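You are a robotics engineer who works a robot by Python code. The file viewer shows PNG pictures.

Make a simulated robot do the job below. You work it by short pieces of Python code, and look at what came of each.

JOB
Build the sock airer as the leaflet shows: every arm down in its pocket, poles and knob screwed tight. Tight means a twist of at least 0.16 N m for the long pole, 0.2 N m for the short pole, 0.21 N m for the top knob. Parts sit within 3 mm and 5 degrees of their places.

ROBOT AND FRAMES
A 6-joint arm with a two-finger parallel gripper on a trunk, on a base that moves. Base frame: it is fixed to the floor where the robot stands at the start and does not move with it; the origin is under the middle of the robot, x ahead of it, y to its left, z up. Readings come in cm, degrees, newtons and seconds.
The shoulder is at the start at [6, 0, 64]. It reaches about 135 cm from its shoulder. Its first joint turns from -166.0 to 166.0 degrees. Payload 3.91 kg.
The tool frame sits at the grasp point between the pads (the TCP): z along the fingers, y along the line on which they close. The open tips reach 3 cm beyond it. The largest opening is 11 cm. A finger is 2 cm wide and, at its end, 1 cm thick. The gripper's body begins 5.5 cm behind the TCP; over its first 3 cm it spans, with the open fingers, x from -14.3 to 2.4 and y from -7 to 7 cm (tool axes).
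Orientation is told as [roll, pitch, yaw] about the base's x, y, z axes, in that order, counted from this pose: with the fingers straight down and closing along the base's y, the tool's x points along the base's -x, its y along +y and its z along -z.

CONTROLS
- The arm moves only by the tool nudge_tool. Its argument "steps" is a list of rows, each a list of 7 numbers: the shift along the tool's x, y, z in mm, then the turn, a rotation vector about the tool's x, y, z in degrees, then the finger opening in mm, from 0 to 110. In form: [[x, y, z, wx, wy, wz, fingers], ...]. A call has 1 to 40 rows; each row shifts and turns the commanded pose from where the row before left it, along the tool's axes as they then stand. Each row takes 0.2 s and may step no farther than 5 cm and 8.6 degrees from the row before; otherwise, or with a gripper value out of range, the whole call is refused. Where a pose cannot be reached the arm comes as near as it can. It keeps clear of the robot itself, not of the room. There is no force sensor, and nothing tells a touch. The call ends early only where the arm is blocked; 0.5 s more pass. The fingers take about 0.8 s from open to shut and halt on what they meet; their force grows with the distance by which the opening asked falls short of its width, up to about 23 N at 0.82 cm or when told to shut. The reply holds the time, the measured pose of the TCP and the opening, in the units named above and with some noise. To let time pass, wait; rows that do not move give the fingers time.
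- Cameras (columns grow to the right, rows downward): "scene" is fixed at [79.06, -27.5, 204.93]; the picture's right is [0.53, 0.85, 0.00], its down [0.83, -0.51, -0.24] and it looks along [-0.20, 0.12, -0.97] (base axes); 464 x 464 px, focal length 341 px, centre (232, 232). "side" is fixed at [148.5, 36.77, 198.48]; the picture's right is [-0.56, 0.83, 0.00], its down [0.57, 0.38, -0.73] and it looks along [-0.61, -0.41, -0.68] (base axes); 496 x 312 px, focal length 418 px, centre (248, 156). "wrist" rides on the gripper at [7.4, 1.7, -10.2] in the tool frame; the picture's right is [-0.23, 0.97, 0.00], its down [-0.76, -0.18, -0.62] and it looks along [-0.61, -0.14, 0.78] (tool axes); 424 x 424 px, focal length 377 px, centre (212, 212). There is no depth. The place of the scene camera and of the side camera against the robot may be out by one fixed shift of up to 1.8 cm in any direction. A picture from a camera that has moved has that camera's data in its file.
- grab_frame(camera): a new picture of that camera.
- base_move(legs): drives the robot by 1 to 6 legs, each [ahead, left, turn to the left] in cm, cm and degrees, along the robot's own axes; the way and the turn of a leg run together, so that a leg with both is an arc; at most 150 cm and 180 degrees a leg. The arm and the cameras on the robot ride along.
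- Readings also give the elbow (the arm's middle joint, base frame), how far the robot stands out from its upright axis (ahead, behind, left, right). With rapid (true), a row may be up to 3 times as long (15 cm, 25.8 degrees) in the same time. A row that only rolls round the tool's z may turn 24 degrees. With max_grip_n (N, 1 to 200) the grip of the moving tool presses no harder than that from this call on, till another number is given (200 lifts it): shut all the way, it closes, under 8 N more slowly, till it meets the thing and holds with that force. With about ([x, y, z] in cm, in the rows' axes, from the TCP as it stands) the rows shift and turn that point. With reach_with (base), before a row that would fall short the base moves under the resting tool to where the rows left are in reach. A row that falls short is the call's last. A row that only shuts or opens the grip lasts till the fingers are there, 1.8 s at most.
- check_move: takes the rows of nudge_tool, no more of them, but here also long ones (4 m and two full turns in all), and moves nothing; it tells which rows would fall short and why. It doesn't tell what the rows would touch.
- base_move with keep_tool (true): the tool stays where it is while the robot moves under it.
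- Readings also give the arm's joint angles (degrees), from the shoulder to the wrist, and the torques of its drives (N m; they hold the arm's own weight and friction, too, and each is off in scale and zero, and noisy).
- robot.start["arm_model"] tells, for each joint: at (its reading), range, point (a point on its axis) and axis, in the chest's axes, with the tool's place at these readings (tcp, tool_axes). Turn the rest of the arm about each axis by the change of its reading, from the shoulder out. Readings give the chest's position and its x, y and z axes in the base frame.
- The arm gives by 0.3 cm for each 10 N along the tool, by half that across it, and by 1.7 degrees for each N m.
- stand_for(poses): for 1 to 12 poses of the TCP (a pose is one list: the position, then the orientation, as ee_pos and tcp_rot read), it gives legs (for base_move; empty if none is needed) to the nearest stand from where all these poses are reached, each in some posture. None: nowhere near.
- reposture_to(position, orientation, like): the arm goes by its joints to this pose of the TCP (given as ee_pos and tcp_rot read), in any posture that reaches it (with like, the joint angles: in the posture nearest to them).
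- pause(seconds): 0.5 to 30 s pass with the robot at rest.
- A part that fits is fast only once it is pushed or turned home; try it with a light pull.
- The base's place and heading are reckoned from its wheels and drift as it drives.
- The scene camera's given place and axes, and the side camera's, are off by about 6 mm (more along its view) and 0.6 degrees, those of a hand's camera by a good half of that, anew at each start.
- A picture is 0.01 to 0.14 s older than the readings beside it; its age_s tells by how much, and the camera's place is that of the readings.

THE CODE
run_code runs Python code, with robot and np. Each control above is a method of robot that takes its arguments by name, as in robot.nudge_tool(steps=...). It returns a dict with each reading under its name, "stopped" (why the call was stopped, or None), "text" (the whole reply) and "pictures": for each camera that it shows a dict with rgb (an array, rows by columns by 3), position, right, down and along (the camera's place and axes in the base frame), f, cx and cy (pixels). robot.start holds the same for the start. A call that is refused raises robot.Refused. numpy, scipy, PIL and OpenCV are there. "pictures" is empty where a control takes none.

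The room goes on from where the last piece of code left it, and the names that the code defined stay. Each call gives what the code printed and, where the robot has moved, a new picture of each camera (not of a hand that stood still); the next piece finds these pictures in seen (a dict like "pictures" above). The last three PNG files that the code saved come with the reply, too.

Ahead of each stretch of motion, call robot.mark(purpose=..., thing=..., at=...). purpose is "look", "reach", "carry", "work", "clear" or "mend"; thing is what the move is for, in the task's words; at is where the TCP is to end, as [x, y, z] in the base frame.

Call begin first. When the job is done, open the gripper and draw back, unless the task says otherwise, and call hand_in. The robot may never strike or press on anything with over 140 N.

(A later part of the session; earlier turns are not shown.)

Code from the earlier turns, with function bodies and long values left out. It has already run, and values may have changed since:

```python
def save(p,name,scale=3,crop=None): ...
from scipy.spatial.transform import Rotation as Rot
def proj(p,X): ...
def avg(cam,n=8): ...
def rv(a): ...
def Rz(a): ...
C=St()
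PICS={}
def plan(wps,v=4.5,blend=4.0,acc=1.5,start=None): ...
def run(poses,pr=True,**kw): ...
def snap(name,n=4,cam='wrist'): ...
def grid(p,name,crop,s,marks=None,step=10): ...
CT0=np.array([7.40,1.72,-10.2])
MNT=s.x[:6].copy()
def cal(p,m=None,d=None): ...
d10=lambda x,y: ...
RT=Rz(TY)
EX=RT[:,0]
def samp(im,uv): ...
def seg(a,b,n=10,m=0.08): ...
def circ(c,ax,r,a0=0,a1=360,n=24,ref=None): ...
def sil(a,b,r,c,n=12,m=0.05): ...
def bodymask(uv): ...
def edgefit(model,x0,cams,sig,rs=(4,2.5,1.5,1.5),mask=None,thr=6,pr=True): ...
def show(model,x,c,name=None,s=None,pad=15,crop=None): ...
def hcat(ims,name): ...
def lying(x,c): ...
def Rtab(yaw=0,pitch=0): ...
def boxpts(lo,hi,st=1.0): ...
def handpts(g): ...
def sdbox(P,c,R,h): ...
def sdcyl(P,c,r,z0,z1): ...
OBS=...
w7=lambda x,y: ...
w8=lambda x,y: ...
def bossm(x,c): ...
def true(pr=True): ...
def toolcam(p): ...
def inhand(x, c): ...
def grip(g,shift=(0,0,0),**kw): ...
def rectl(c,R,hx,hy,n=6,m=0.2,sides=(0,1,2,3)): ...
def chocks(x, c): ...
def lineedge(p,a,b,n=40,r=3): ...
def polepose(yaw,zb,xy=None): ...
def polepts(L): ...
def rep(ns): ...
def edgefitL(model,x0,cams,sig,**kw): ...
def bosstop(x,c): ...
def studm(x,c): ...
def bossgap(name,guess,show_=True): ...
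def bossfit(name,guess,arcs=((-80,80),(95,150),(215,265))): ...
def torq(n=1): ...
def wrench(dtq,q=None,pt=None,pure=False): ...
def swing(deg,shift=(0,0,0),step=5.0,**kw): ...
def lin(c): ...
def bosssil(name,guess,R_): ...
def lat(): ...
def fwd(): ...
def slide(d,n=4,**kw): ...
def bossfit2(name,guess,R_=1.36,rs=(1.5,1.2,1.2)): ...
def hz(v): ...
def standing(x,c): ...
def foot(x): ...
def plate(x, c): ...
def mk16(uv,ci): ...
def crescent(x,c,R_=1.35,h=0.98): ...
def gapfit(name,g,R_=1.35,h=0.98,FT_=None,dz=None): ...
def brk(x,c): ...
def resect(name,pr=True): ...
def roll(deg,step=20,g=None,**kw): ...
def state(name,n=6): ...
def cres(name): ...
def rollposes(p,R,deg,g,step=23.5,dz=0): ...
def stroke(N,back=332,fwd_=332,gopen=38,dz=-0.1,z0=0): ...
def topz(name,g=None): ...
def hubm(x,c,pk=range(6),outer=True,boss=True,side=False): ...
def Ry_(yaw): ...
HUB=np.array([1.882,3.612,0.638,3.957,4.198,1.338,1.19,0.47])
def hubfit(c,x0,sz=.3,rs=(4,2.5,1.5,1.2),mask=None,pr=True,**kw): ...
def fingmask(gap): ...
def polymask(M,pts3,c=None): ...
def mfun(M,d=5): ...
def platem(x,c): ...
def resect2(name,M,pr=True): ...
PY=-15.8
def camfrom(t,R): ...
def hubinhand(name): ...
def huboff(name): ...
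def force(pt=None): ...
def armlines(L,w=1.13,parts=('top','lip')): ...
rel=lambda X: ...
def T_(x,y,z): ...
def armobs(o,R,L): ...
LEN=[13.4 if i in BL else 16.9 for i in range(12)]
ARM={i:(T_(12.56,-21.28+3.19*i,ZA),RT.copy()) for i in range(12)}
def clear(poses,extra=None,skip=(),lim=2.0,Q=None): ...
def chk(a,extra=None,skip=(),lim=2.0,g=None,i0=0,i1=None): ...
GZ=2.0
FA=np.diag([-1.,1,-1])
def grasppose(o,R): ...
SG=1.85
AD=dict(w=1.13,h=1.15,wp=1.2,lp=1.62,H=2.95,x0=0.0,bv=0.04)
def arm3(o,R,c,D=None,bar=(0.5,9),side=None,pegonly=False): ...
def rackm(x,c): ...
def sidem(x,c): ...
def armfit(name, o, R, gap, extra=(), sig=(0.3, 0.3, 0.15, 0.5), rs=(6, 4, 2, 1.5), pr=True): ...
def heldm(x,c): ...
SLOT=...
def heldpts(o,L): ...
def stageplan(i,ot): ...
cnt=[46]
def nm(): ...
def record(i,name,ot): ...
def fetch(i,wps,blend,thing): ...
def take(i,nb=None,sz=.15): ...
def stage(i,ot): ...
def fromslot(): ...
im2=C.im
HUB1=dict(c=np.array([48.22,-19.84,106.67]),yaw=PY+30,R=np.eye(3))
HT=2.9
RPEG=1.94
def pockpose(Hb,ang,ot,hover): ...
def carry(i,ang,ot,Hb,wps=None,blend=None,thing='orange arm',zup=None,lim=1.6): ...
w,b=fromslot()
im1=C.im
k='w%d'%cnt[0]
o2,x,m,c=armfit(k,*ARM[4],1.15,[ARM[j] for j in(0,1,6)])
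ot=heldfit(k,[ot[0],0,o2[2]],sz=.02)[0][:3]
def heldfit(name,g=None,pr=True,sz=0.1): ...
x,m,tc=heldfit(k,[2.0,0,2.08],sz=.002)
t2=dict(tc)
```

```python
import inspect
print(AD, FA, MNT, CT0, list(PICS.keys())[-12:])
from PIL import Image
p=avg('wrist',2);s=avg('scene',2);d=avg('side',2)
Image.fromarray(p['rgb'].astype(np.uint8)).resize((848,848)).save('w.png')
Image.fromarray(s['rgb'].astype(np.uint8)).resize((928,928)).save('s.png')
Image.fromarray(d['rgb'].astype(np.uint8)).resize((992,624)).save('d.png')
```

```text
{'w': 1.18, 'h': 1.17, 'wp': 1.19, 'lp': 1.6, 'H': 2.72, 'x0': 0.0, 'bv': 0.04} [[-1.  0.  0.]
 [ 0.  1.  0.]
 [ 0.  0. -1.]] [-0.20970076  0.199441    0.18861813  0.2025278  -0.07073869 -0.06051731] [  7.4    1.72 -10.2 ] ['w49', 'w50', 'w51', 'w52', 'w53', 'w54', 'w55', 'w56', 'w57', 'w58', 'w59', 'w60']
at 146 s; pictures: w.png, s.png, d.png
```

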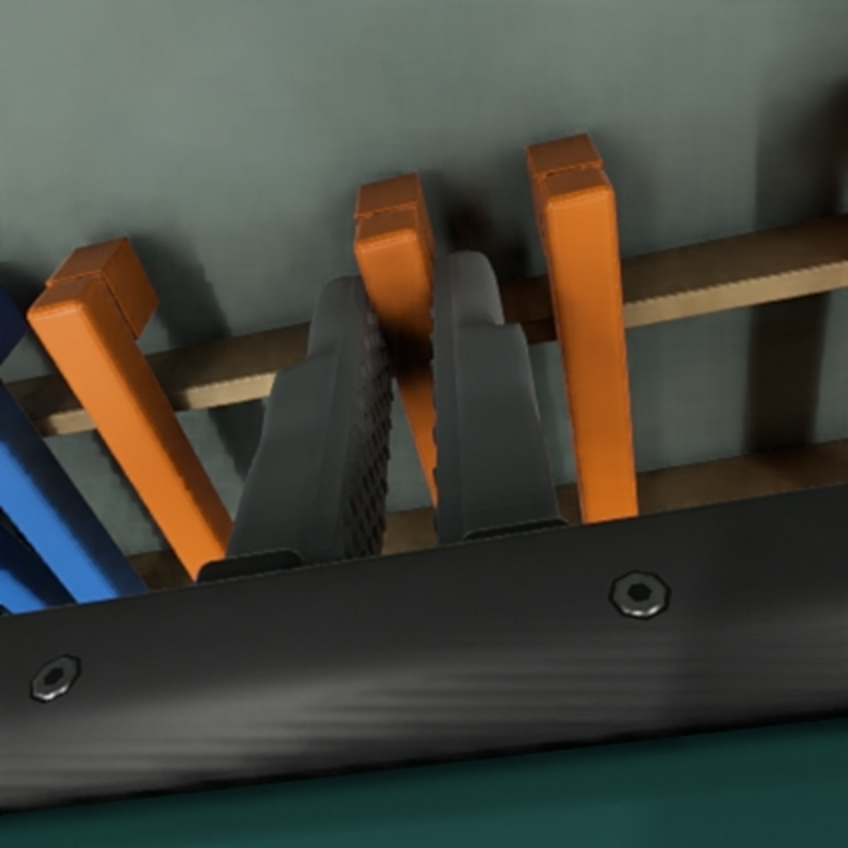

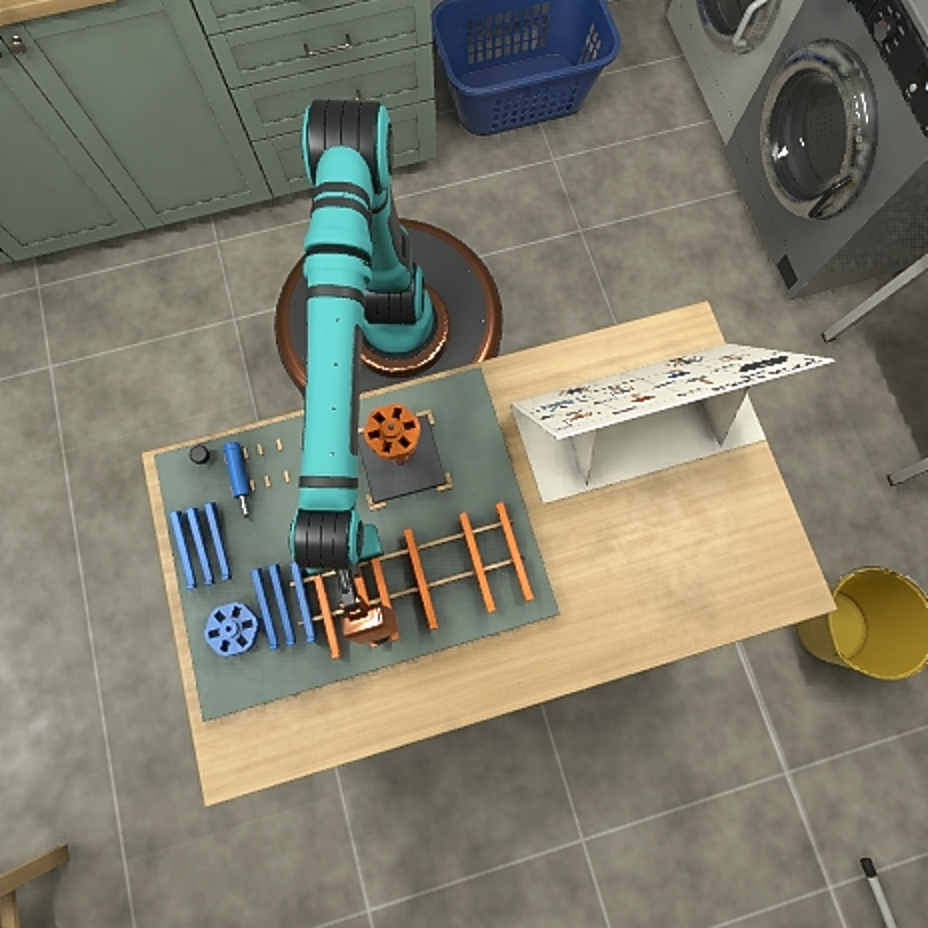

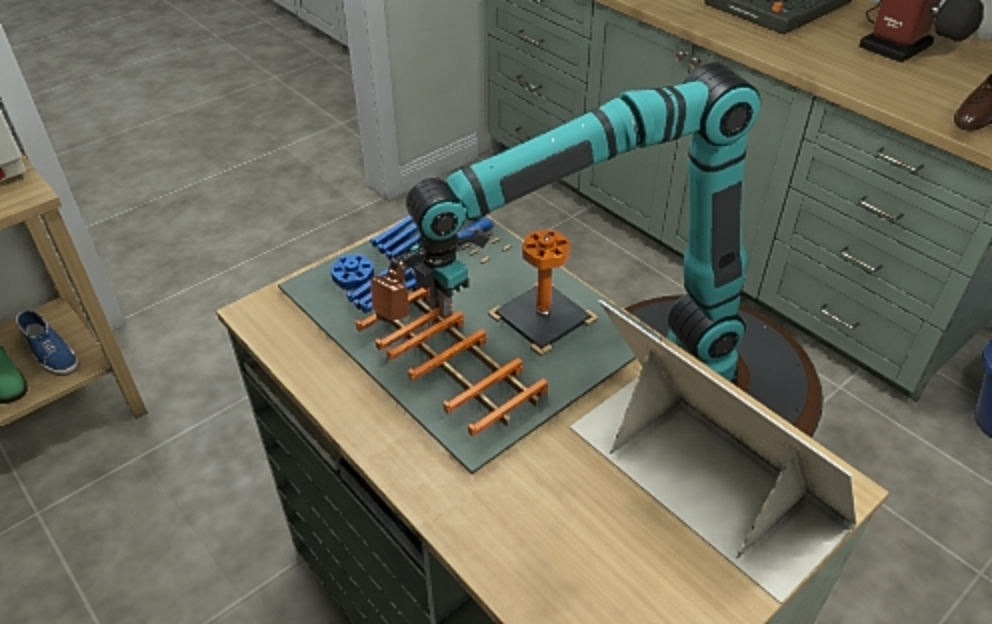

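```python
ot=np.array([1.98,0.0,2.08])
a,pn=carry(3,-90,ot,HUB1)
print(pn,rel(pn),len(a))
robot.mark(purpose='carry',thing='orange arm',at=(pn-[0,0,2.2]).round(1).tolist())
run(a);true();k=nm();snap(k,8);print(k)
save(PICS[k],'w.png',2.5)
```

```text
sim 17 ok True min [ 29.1 -10.8   0.   81.1  -0.   77.9 -18.3] max [33.4  4.9  0.  97.2 -0.  97.3 75.9] end [ 29.9 -10.8   0.   95.5  -0.   95.2  75.9] maxstep 8.100000000000001
clear {('held', 'pole'): (1.6, 14), ('held', 'hub1'): (0.52, 15)}
[ 47.15266143 -23.61189453 112.2       ] [-4.000e-02 -3.930e+00  1.122e+02] 17
t 150.3 stop None pos [47.19, -23.36, 112.47] err [0.04 0.25 0.27] [-0.07  0.12  0.2 ] gap 1.1 q [29.7, -11.1, 0.0, 95.4, 0.1, 95.6, 75.9] tq [0.15, -14.31, -1.72, -18.65, -0.18, -0.02, 0.06]
true [ 47.11 -23.33 112.32] true-cmd [-0.04  0.28  0.12] [ 0.18 -0.02  0.16]
w61
at 150 s; pictures: scene, wrist, side, w.png
```

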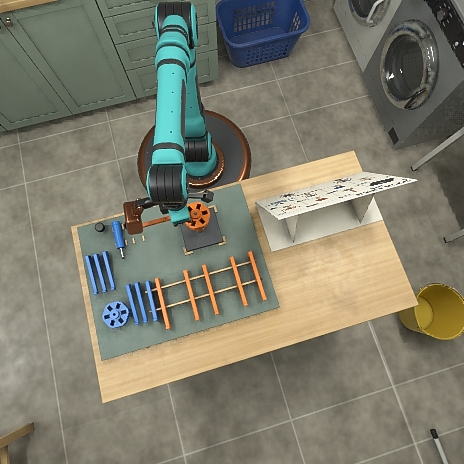

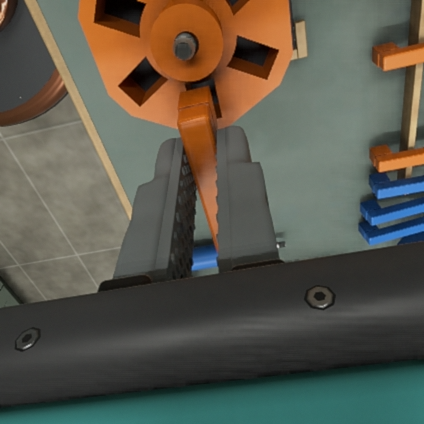

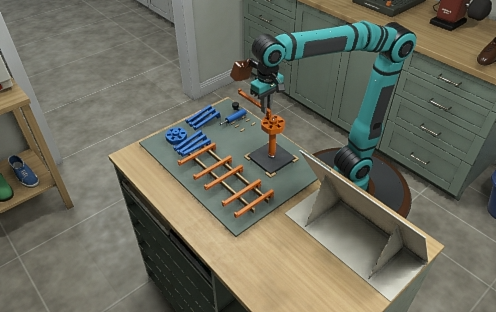

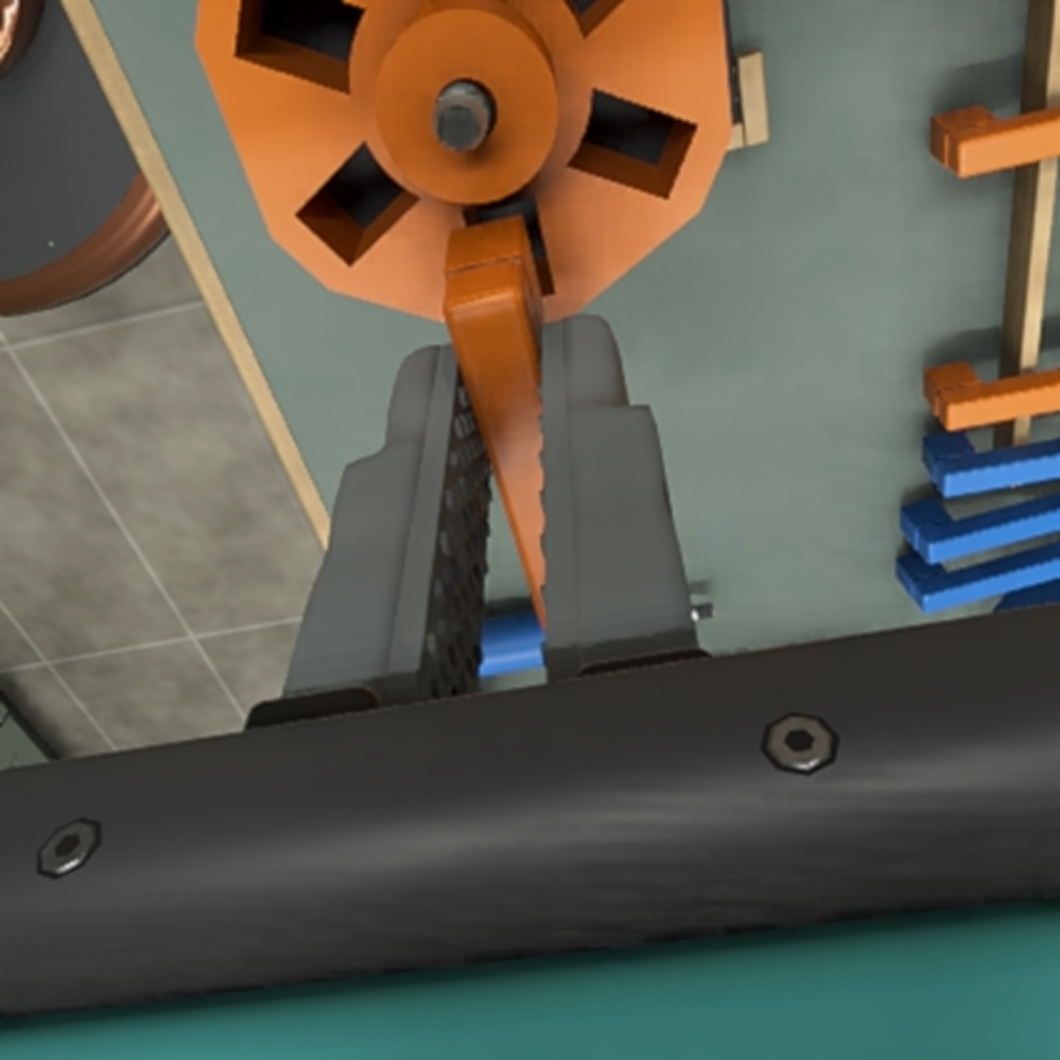

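```python
PLACED={}  # pocket angle -> (o,R,L), per tier
def hub6(name,Hb,ang,ot,placed=(),pr=True,stilt=0.7,L=16.9,rs=(7,5,3,2,1.5),gap=1.15):
    c=cal(PICS[name])
    M=fingmask(gap)
    M=polymask(M,ot+boxpts([0,-.6,-2.9],[1.6,.6,0],2)@FA);M=polymask(M,ot+boxpts([0,-.6,-1.17],[9,.6,0],20)@FA)
    Hc=Hb['c']
    def m(x,c):
        Rt=rv([x[4],x[5],0]);return [l@Rt.T+x[:3] for l in hubm(np.r_[0,0,0,x[3],HUB],dict(position=c['position']-x[:3]))]
    x=np.r_[Hc,Hb['yaw'],0,0]
    for it in range(2):
        M2=M.copy()
        for pa in placed:
            R=Rz(x[3]-Hb['yaw']+PY+pa);o=x[:3]+R@[RPEG,0,AD['h']]
            M2=polymask(M2,o+boxpts([0,-.6,-1.17],[4.0,.6,0],9)@R.T,c)
        x=edgefitL(m,np.r_[x[:4],0,0],[c],[.5,.5,.3,3,stilt,stilt],rs=rs if it==0 else (2,1.5,1.2),thr=0.5,mask=mfun(M2,4),pr=pr and it==1)
    return x,m,c
def align(name,Hb,ang,ot0,placed=(),fitot=True,sz=.15,img='w.png',**kw):
    xa,ma,tc=heldfit(name,ot0,sz=sz) if fitot else (np.r_[ot0,0,0],heldm,toolcam(PICS[name]))
    ot=xa[:3]
    x,m,c=hub6(name,Hb,ang,ot,placed,**kw)
    Rp=rv([x[4],x[5],0])@Rz(x[3]-Hb['yaw']+PY+ang)
    o=c['t']+c['R']@ot;Ra=c['R']@FA
    pb=o+Ra@[0,0,-HT]
    loc=Rp.T@(pb-x[:3]);er=np.degrees(Rot.from_matrix(Rp.T@Ra).as_rotvec())
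    print('hub',x.round(2),'ot',ot.round(2),'peg bottom inner edge in pocket frame',loc.round(3),'rot',er.round(2))
    L=[proj(c,l) for l in m(x,c)]+[(proj(tc,l),(255,0,255)) for l in ma(xa,tc)]
    grid(c,img,(60,0,320,200),4,L,20)
    return dict(x=x,ot=ot,loc=loc,er=er,Rp=Rp,c=c)
A=align('w61',HUB1,-90,ot)
```

```text
fit [ 1.921 -0.057  2.251  0.    -0.   ] n 33 medres 0.17 inl 0.73
fit [ 4.82310e+01 -1.97920e+01  1.06452e+02  1.35940e+01 -1.80000e-01
 -5.20000e-02] n 107 medres 0.1 inl 0.93
hub [ 4.8230e+01 -1.9790e+01  1.0645e+02  1.3590e+01 -1.8000e-01 -5.0000e-02] ot [ 1.92 -0.06  2.25] peg bottom inner edge in pocket frame [ 1.777 -0.158  0.716] rot [-0.13  0.33  0.77]
at 150 s; pictures: w.png
```

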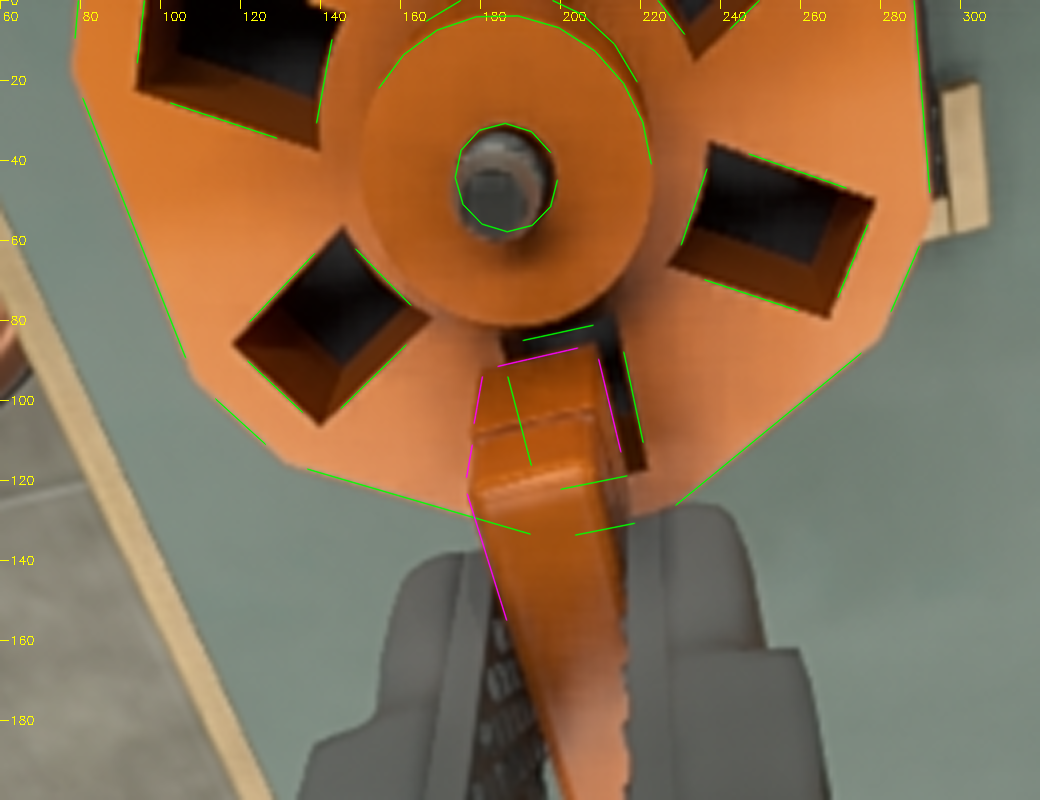

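```python
np.set_printoptions(suppress=True)
def corr(A,zt,gain=0.85,n=3,rot=True,rp=None,run_=True):
    rp=RPEG if rp is None else rp
    d=A['Rp']@np.array([(rp-A['loc'][0])*gain,-A['loc'][1]*gain,0]);dz=A['Rp']@np.array([0,0,zt-A['loc'][2]])
    w=-A['Rp']@A['er']*(1 if rot else 0);pl=A['ot']+[-0.8,0,HT];P=C.p+C.R@pl;out=[]
    for i in range(n):
        f=(i+1)/n;fl=min(1,f*1.5);R=rv(w*fl)@C.R
        out.append((P+d*fl+dz*f-R@pl,R,C.g))
    return run(out) if run_ else out
A=align('w61',HUB1,-90,np.array([1.965,0,2.13]),sz=.01)
tq0=np.array(C.r['joint torques'])
corr(A,0.12);k=nm();snap(k,8);true();print(force())
A=align(k,HUB1,-90,np.array([1.965,0,2.13]),sz=.01)
```

```text
fit [ 1.963 -0.044  2.131  0.    -0.   ] n 33 medres 0.17 inl 0.67
fit [ 48.231 -19.792 106.452  13.594  -0.18   -0.052] n 107 medres 0.1 inl 0.93
hub [ 48.23 -19.79 106.45  13.59  -0.18  -0.05] ot [ 1.96 -0.04  2.13] peg bottom inner edge in pocket frame [ 1.736 -0.146  0.837] rot [-0.13  0.33  0.77]
t 151.3 stop None pos [47.08, -23.61, 111.68] err [-0.13  0.17  0.19] [ 0.14 -0.01 -0.03] gap 1.1 q [29.7, -11.2, 0.0, 96.3, -0.3, 94.7, 76.8] tq [0.67, -14.73, -1.3, -18.77, 0.02, 0.08, -0.03]
true [ 47.15 -23.63 111.71] true-cmd [-0.06  0.15  0.21] [ 0.17  0.09 -0.09]
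[ 0.02 -0.83 -0.36]
fit [ 1.963 -0.047  2.131  0.    -0.   ] n 33 medres 0.18 inl 0.67
fit [ 48.292 -19.881 106.601  13.884  -0.043   0.015] n 99 medres 0.12 inl 0.94
hub [ 48.29 -19.88 106.6   13.88  -0.04   0.01] ot [ 1.96 -0.05  2.13] peg bottom inner edge in pocket frame [ 1.971 -0.085  0.065] rot [-0.   -0.15 -0.54]
at 151 s; pictures: scene, wrist, side, w.png
```

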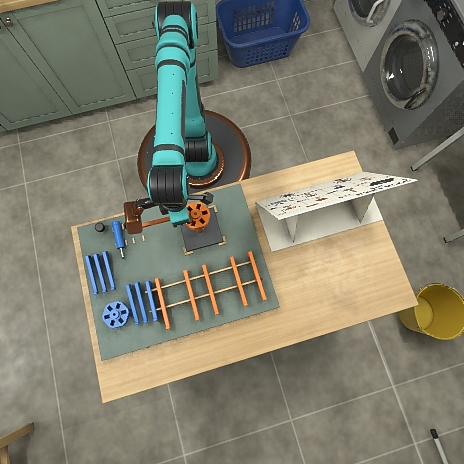

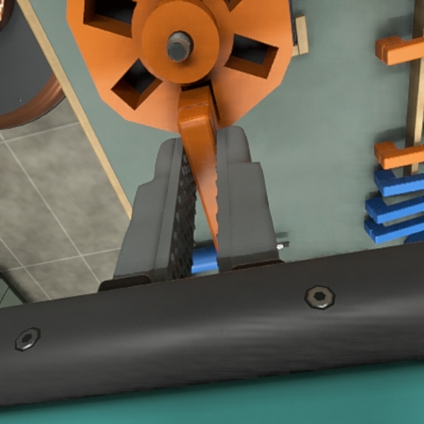

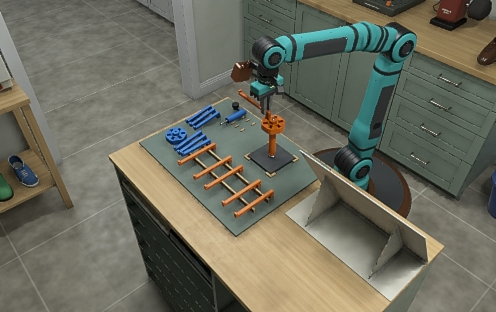

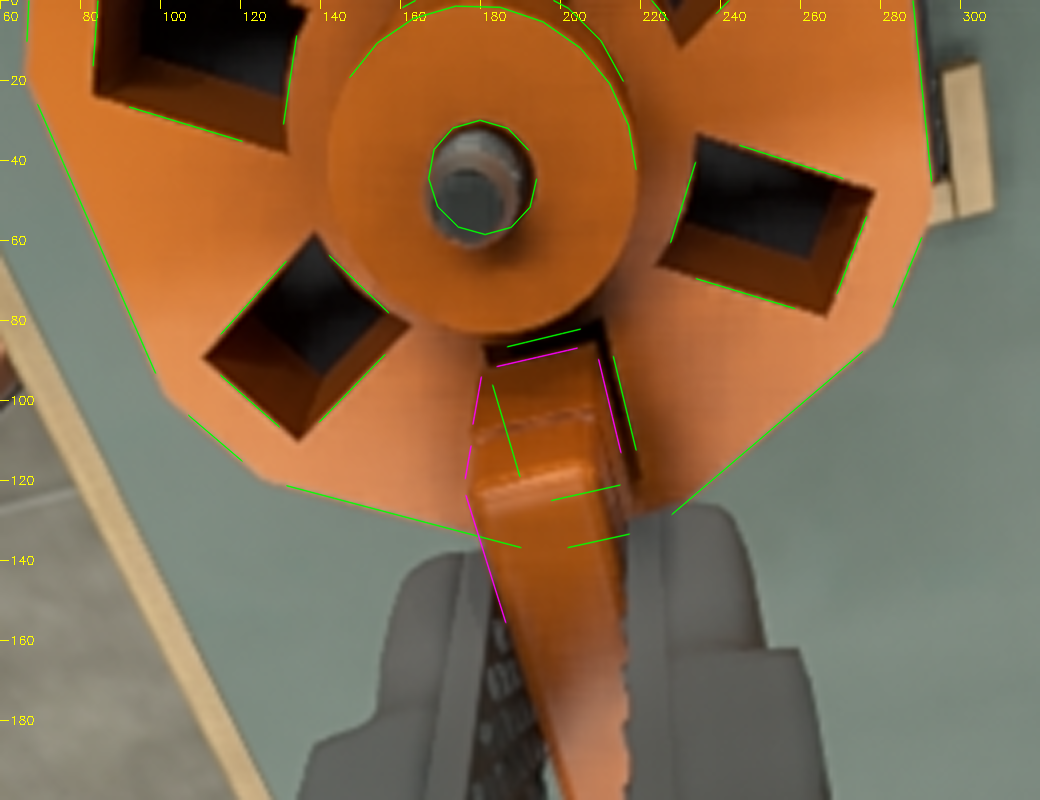

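```python
corr(A,-0.42,gain=0.6,rot=False);k=nm();snap(k,8);true();print(force())
A=align(k,HUB1,-90,np.array([1.965,0,2.13]),fitot=False)
```

```text
t 152.2 stop None pos [47.21, -23.67, 111.2] err [-0.05  0.11  0.19] [ 0.14 -0.01 -0.03] gap 1.1 q [29.7, -11.1, 0.0, 96.7, -0.3, 94.2, 76.8] tq [0.2, -14.7, -1.55, -19.24, -0.19, -0.2, 0.02]
true [ 47.34 -23.74 111.31] true-cmd [0.08 0.03 0.31] [ 0.16  0.03 -0.04]
[-0.59  0.37 -1.  ]
fit [ 48.34  -19.93  106.63   14.63   -0.072   0.017] n 105 medres 0.08 inl 0.92
hub [ 48.34 -19.93 106.63  14.63  -0.07   0.02] ot [1.96 0.   2.13] peg bottom inner edge in pocket frame [ 1.994  0.091 -0.357] rot [ 0.05 -0.11 -1.24]
at 152 s; pictures: scene, wrist, side, w.png
```

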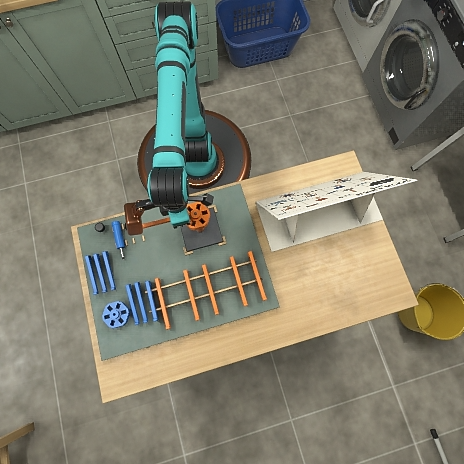

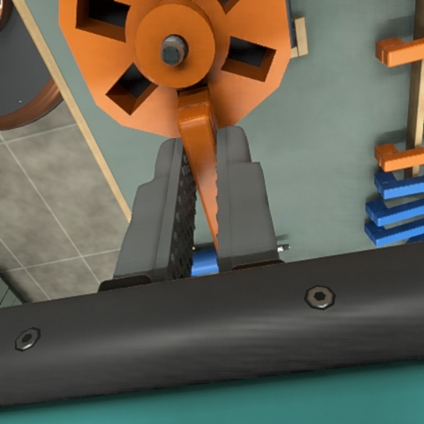

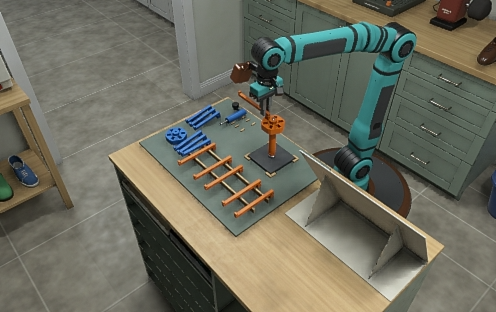

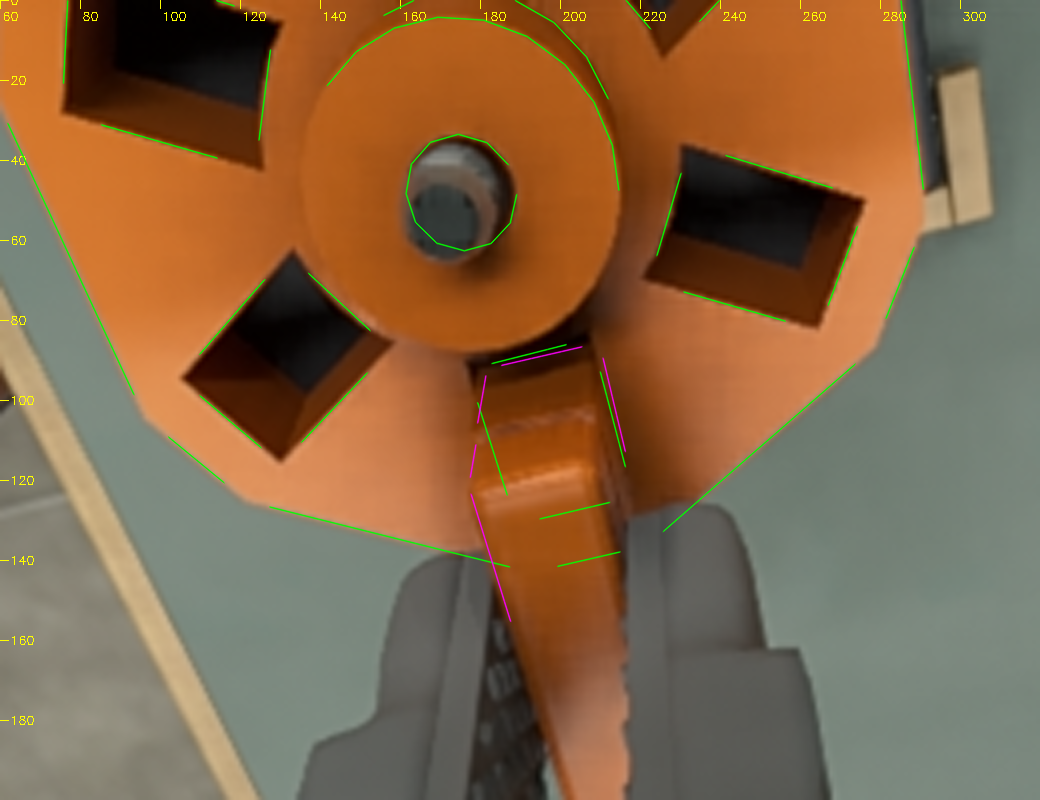

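```python
slide([0,0,-1.48],3);k=nm();snap(k,8);true();print(force())
A=align(k,HUB1,-90,np.array([1.965,-0.047,2.13]),fitot=False)
```

```text
t 153.3 stop None pos [47.2, -23.57, 109.94] err [-0.06  0.21  0.41] [ 0.11 -0.1  -0.03] gap 1.1 q [29.7, -11.4, 0.0, 98.4, -0.3, 92.8, 76.9] tq [0.72, -13.32, -1.26, -18.53, -0.22, 0.01, -0.01]
true [ 47.17 -23.65 109.82] true-cmd [-0.09  0.13  0.3 ] [0.06 0.04 0.02]
[0.09 0.22 0.6 ]
fit [ 48.149 -19.885 106.607  15.298   1.213  -0.329] n 118 medres 0.11 inl 0.92
hub [ 48.15 -19.89 106.61  15.3    1.21  -0.33] ot [ 1.96 -0.05  2.13] peg bottom inner edge in pocket frame [ 1.984  0.031 -1.78 ] rot [ 0.08 -1.54 -1.85]
at 153 s; pictures: scene, wrist, side, w.png
```

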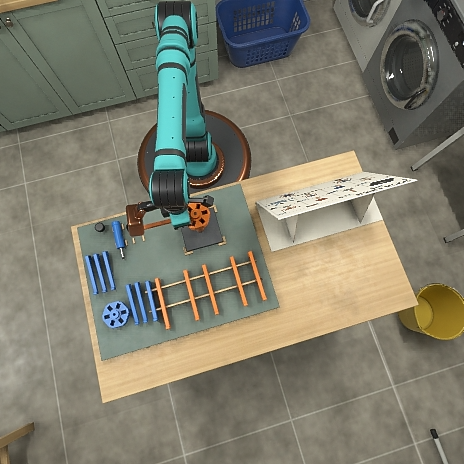

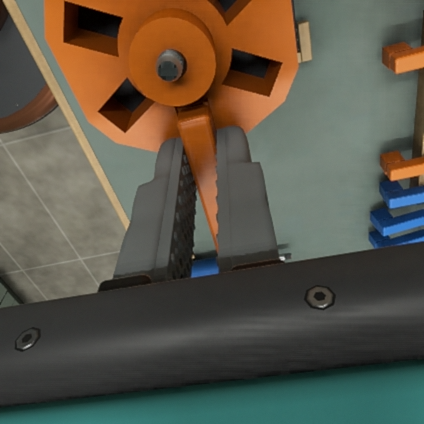

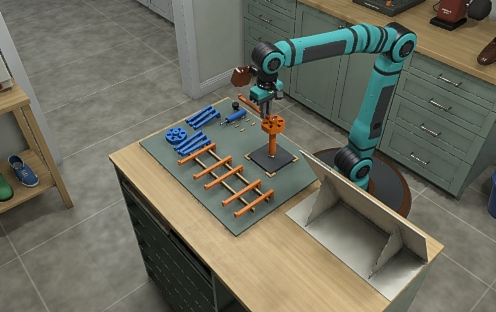

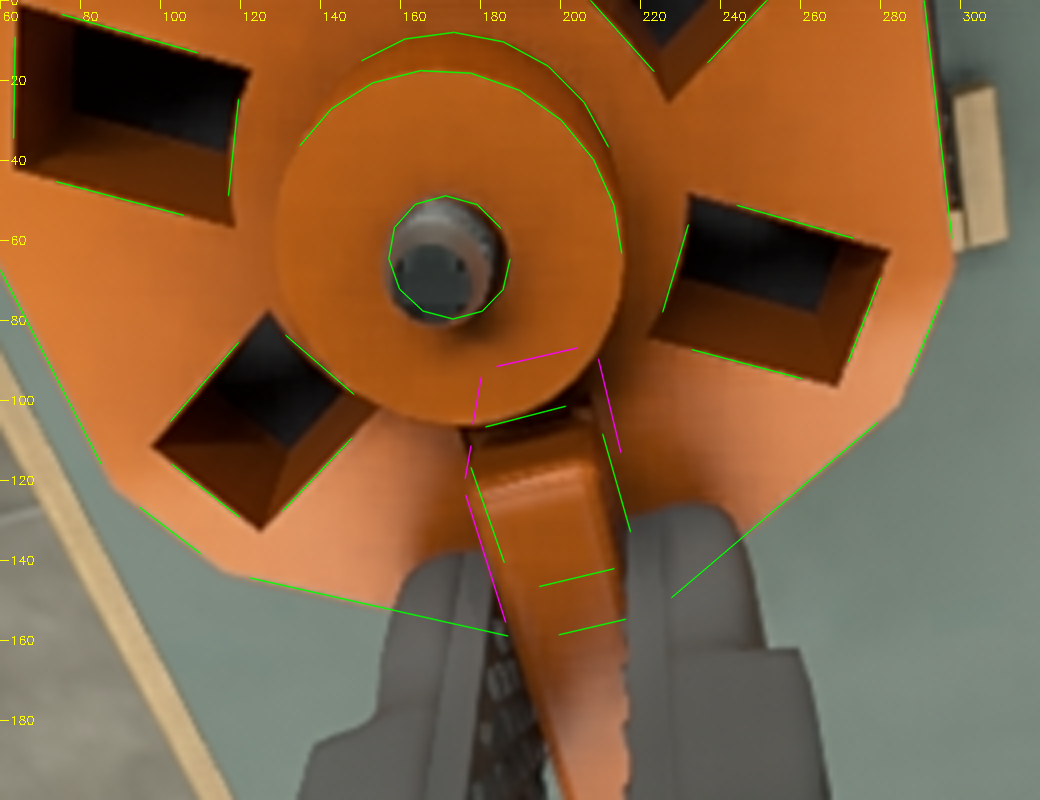

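```python
PL1=[]
def placed(Hb,ang,L,key):
    R=Rz(PY+ang)@rv([0,2,0]);OBS[key]=armobs(Hb['c']+Rz(PY+ang)@[RPEG,0,AD['h']],R,L)
placed(HUB1,-90,16.9,'o-90');PL1.append(-90)
def fetchplan(i,wps,blend,g=22,lim=1.5,i0=2):
    pg,Rg=grasppose(*ARM[i])
    return chk(plan(wps+[(pg+EX*0.35+[0,0,5.2],Rg,g),(pg+EX*0.35+[0,0,1.8],Rg,g)],v=4.6,acc=1.4,blend=blend),lim=lim,i0=i0),pg
C.g=22
a,pg=fetchplan(9,[(C.p+[0,0,4.6],C.R,22),(T_(12.5,2.5,113),Rtab(-25),22)],[2.2,7,2.5]);print(len(a),rel(pg))
C.g=0
print([rel(p).tolist() for p,R,g in a])
```

```text
sim 16 ok True min [ 15.8 -10.9   0.   85.5  -0.3  78.3  -0.7] max [ 29.9   1.6   0.  100.1  -0.   96.8  76.7] end [ 15.8   1.6   0.  100.1  -0.   78.3  -0.7] maxstep 6.900000000000002
clear {('fing', 'a9'): (0.96, 13)}
16 [14.41  7.43 94.3 ]
[[0.11, -4.06, 110.86], [0.21, -4.01, 113.22], [1.24, -3.46, 114.02], [2.7, -2.69, 113.89], [4.16, -1.92, 113.76], [5.61, -1.15, 113.63], [7.07, -0.37, 113.49], [8.53, 0.4, 113.36], [9.98, 1.17, 113.23], [11.35, 2.02, 112.63], [12.47, 3.1, 110.81], [13.35, 4.4, 107.76], [14.05, 5.87, 103.76], [14.64, 7.17, 100.04], [14.76, 7.43, 97.43], [14.76, 7.43, 96.1]]
at 153 s; pictures: none, as the robot has not moved
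```

```python
robot.mark(purpose='clear',thing='orange arm',at=(C.p+[0,0,4]).round(1).tolist())
grip(22)
robot.mark(purpose='reach',thing='orange arm',at=pg.round(1).tolist())
run(a);ot=take(9);print(ot)
hcat([C.im,C.im2],'w.png')
d=avg('side',4);save(d,'d.png',6,(200,80,330,180))
```

```text
t 153.9 stop None pos [47.24, -23.58, 109.91] err [-0.02  0.2   0.38] [ 0.14 -0.01  0.07] gap 2.2 q [29.7, -11.3, 0.0, 98.4, -0.3, 92.8, 76.8] tq [0.16, -14.5, -1.22, -18.93, -0.04, -0.12, 0.14]
t 157.6 stop None pos [64.28, -16.29, 96.3] err [-0.12  0.21  0.2 ] [ 0.19 -0.05 -0.  ] gap 2.2 q [15.8, 1.0, 0.0, 100.3, 0.2, 78.6, -0.8] tq [0.33, -27.55, -1.49, -19.4, 0.17, -0.22, 0.19]
fit [ 0.319  0.082 -0.178 -0.05 ] n 115 medres 0.28 inl 0.81
in tool [1.79 0.1  3.96]
t 159.1 stop None pos [64.39, -16.34, 94.36] err [-0.07  0.08  0.22] [ 0.32  0.02 -0.1 ] gap 1.07 q [15.8, 1.4, 0.0, 101.9, 0.3, 76.7, -0.8] tq [-0.09, -27.15, -1.61, -18.58, -0.04, -0.14, -0.05]
fit [ 1.932 -0.022  2.006  0.    -0.   ] n 32 medres 0.31 inl 0.69
[ 1.93245781 -0.02151979  2.00589591]
at 159 s; pictures: scene, wrist, side, w.png, d.png
```

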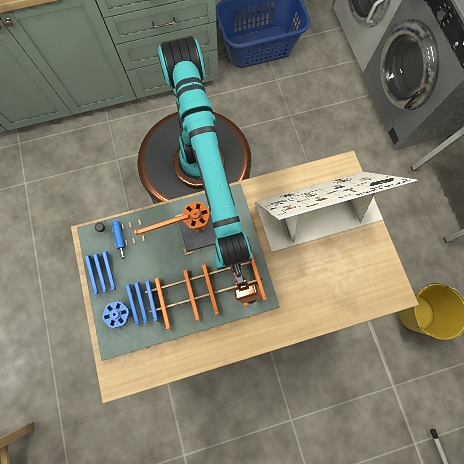

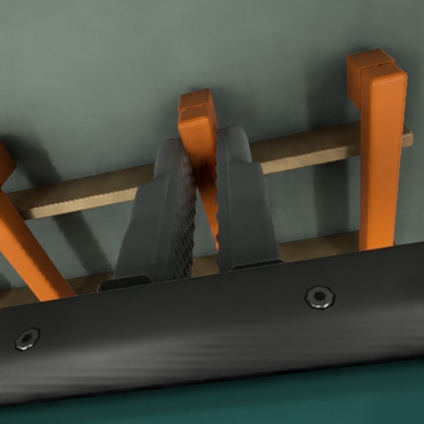

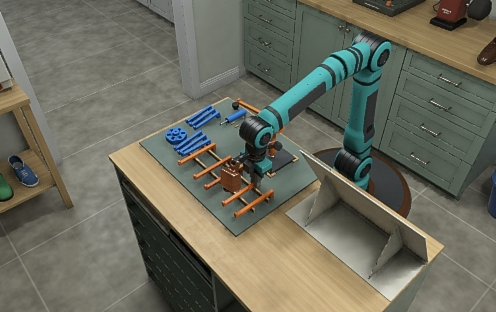

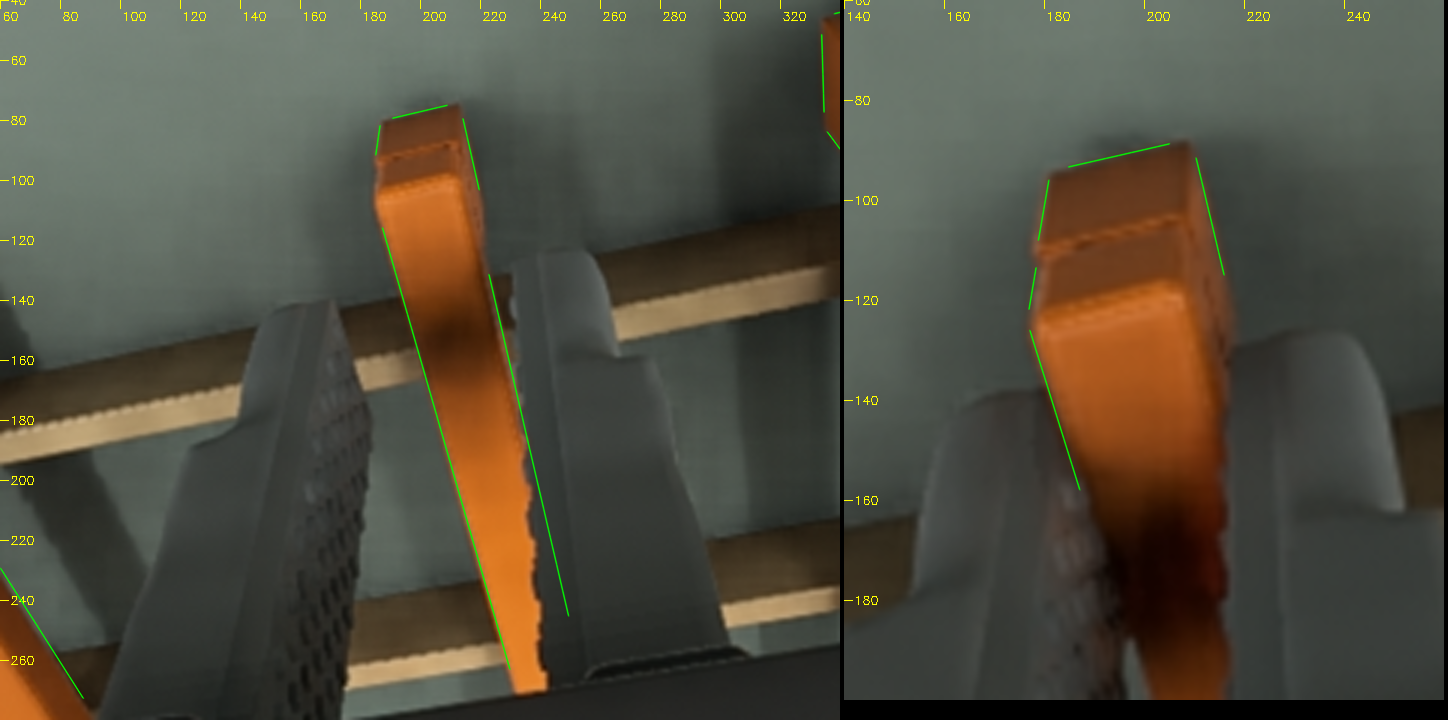

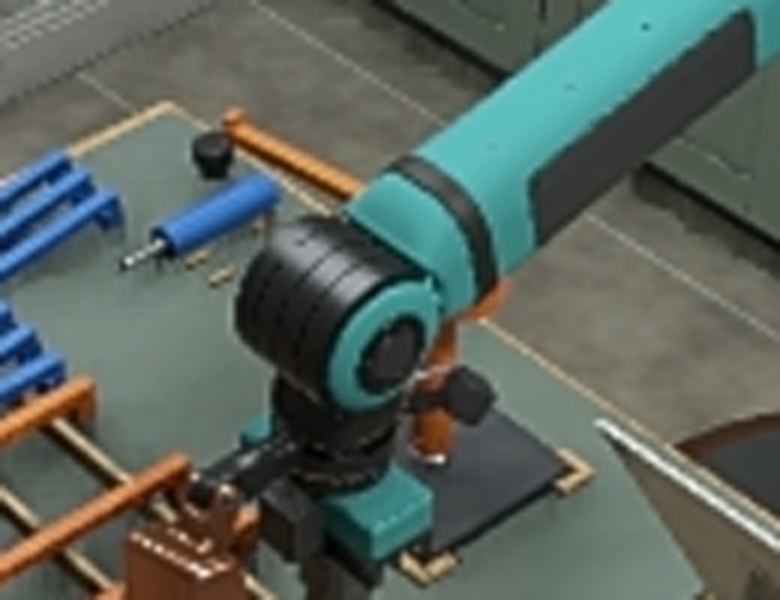

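```python
ot=np.array([1.92,-0.04,2.06])
def carryplan(i,ang,ot,Hb,wps,blend,hover=0.4,lim=2.5):
    pn,Rn=pockpose(Hb,ang,ot,HT-AD['h']+hover)
    w=wps(pn,Rn)
    a=chk(plan(w+[(pn,Rn,0)],v=4.6,acc=1.3,blend=blend),heldpts(ot,LEN[i]),g=11,i0=1,lim=lim);return a,pn
a,pn=carryplan(9,90,ot,HUB1,lambda pn,Rn:[(C.p+[0,0,5]+EX*0.4,C.R,0),(T_(12,5,113.5),Rtab(14),0),(T_(3.5,3.6,114.3),Rtab(60),0),(pn+[0,0,1.9],Rn@rv([0,0,4]),0)],[2.5,7,10,2])
print(len(a),[rel(p).tolist() for p,R,g in a])
```

```text
sim 17 ok True min [ 15.7 -12.    0.   85.6  -0.   77.6 -94.7] max [ 20.5   1.8   0.  100.6  -0.   97.2  -0.6] end [ 20.5 -12.    0.   96.8  -0.   95.2 -94.7] maxstep 8.100000000000001
clear {('held', 'rail'): (1.85, 0), ('held', 'hub1'): (0.37, 15), ('held', 'pole'): (1.58, 14), ('fing', 'hub1'): (2.33, 15)}
17 [[14.9, 7.52, 95.35], [15.06, 7.5, 97.78], [14.71, 7.13, 101.35], [13.78, 6.4, 105.5], [12.82, 5.71, 109.36], [11.71, 5.17, 112.03], [10.45, 4.77, 113.46], [9.05, 4.51, 113.78], [7.62, 4.28, 113.91], [6.2, 4.04, 114.05], [4.8, 3.84, 114.16], [3.52, 3.72, 114.2], [2.34, 3.7, 114.16], [1.27, 3.76, 114.06], [0.37, 3.83, 113.97], [0.02, 3.85, 113.06], [0.02, 3.85, 112.03]]
at 159 s; pictures: none, as the robot has not moved
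```

```python
robot.mark(purpose='carry',thing='orange arm',at=(pn-[0,0,2.1]).round(1).tolist())
run(a);true();k=nm();snap(k,8);print(k);tq0=np.array(C.r['joint torques'])
A=align(k,HUB1,90,ot,PL1,sz=.02,stilt=2)
```

```text
t 163.7 stop None pos [49.2, -15.99, 112.12] err [-0.03  0.12  0.09] [-0.1   0.03 -0.  ] gap 1.07 q [20.2, -12.4, 0.0, 96.8, -0.1, 95.5, -94.5] tq [1.17, -13.4, -1.91, -18.02, 0.21, 0.01, 0.05]
true [ 49.24 -15.92 112.13] true-cmd [0.  0.2 0.1] [-0.19  0.18 -0.06]
w67
fit [ 1.912  0.01   2.065  0.    -0.   ] n 27 medres 0.3 inl 0.67
fit [ 48.352 -19.653 106.659  15.177   2.388  -0.739] n 108 medres 0.1 inl 0.93
hub [ 48.35 -19.65 106.66  15.18   2.39  -0.74] ot [1.91 0.01 2.06] peg bottom inner edge in pocket frame [1.928 0.156 0.427] rot [ 0.2   2.73 -1.04]
at 164 s; pictures: scene, wrist, side, w.png
```

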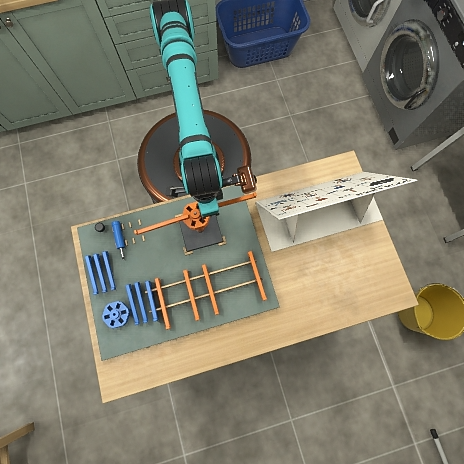

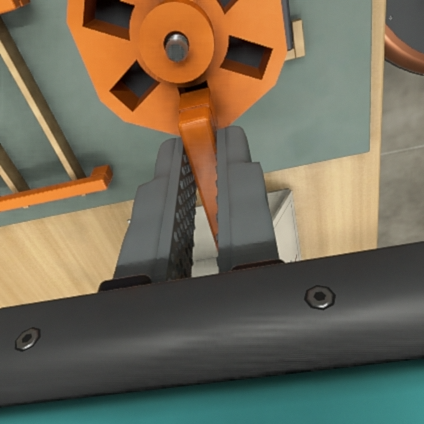

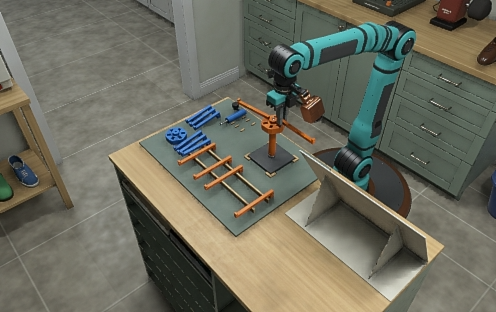

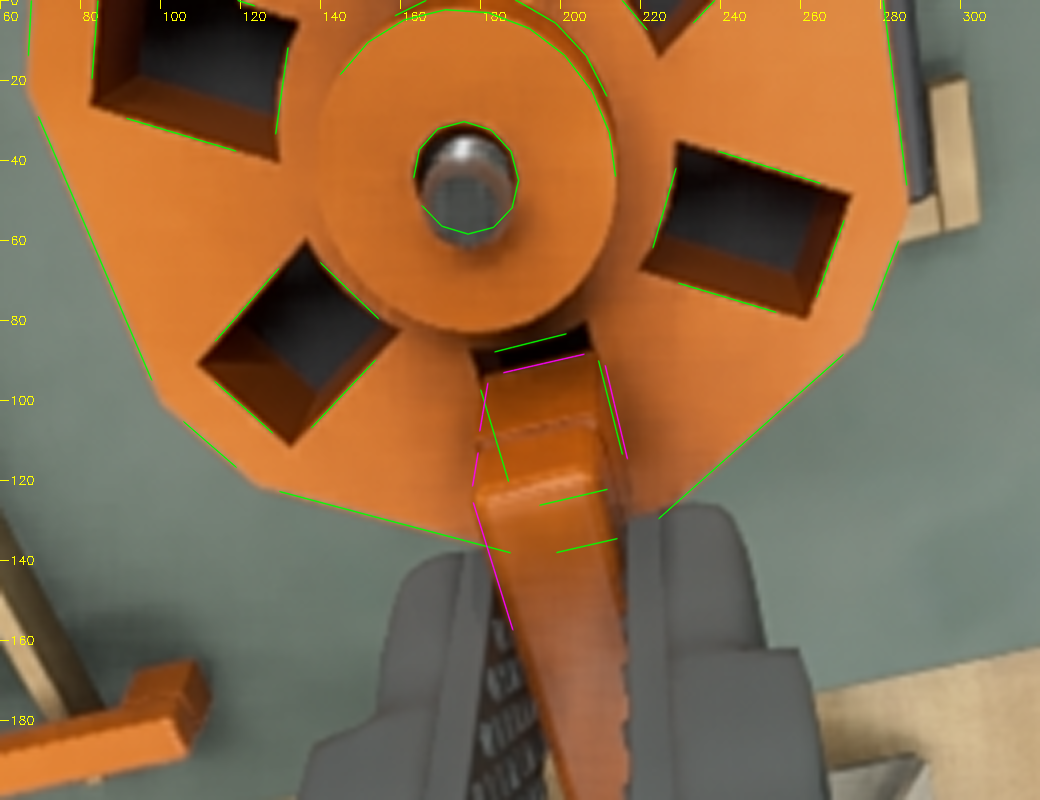

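```python
def enter(A,zt=-0.45,gain=0.75,rp=1.95,w=None):
    d=A['Rp']@np.array([(rp-A['loc'][0])*gain,-A['loc'][1]*gain,0]);d[2]=0
    z0=A['loc'][2];z1=min(z0,0.15);out=[]
    pl=A['ot']+[-0.8,0,HT];P=C.p+C.R@pl;R=C.R if w is None else rv(w)@C.R
    for dd,z in((d,(z0+z1)/2),(d,z1),(d,(z1+zt)/2),(d,zt)): out.append((P+dd+[0,0,z-z0]-R@pl,R,C.g))
    return run(out)
ot=np.array([1.92,-0.04,2.06])
A=align(k,HUB1,90,ot,PL1,fitot=False,stilt=2)
enter(A);k=nm();snap(k,8);true();print(force())
A=align(k,HUB1,90,ot,PL1,fitot=False,stilt=2)
```

```text
fit [ 48.352 -19.654 106.659  15.178   2.385  -0.739] n 105 medres 0.09 inl 0.93
hub [ 48.35 -19.65 106.66  15.18   2.39  -0.74] ot [ 1.92 -0.04  2.06] peg bottom inner edge in pocket frame [1.919 0.106 0.432] rot [ 0.2   2.73 -1.04]
t 164.9 stop None pos [49.27, -15.98, 111.19] err [-0.05  0.13  0.04] [-0.1   0.03 -0.  ] gap 1.07 q [20.2, -12.4, 0.0, 97.7, -0.1, 94.6, -94.5] tq [-0.29, -13.94, -1.45, -18.82, 0.17, -0.02, 0.04]
true [ 49.39 -16.02 111.27] true-cmd [0.07 0.09 0.12] [-0.18  0.18  0.01]
[-0.14 -0.04 -1.41]
fit [ 48.394 -19.668 106.567  15.156   2.424  -0.525] n 110 medres 0.11 inl 0.96
hub [ 48.39 -19.67 106.57  15.16   2.42  -0.52] ot [ 1.92 -0.04  2.06] peg bottom inner edge in pocket frame [ 1.83  -0.021 -0.331] rot [-0.    2.7  -0.94]
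at 165 s; pictures: scene, wrist, side, w.png
```

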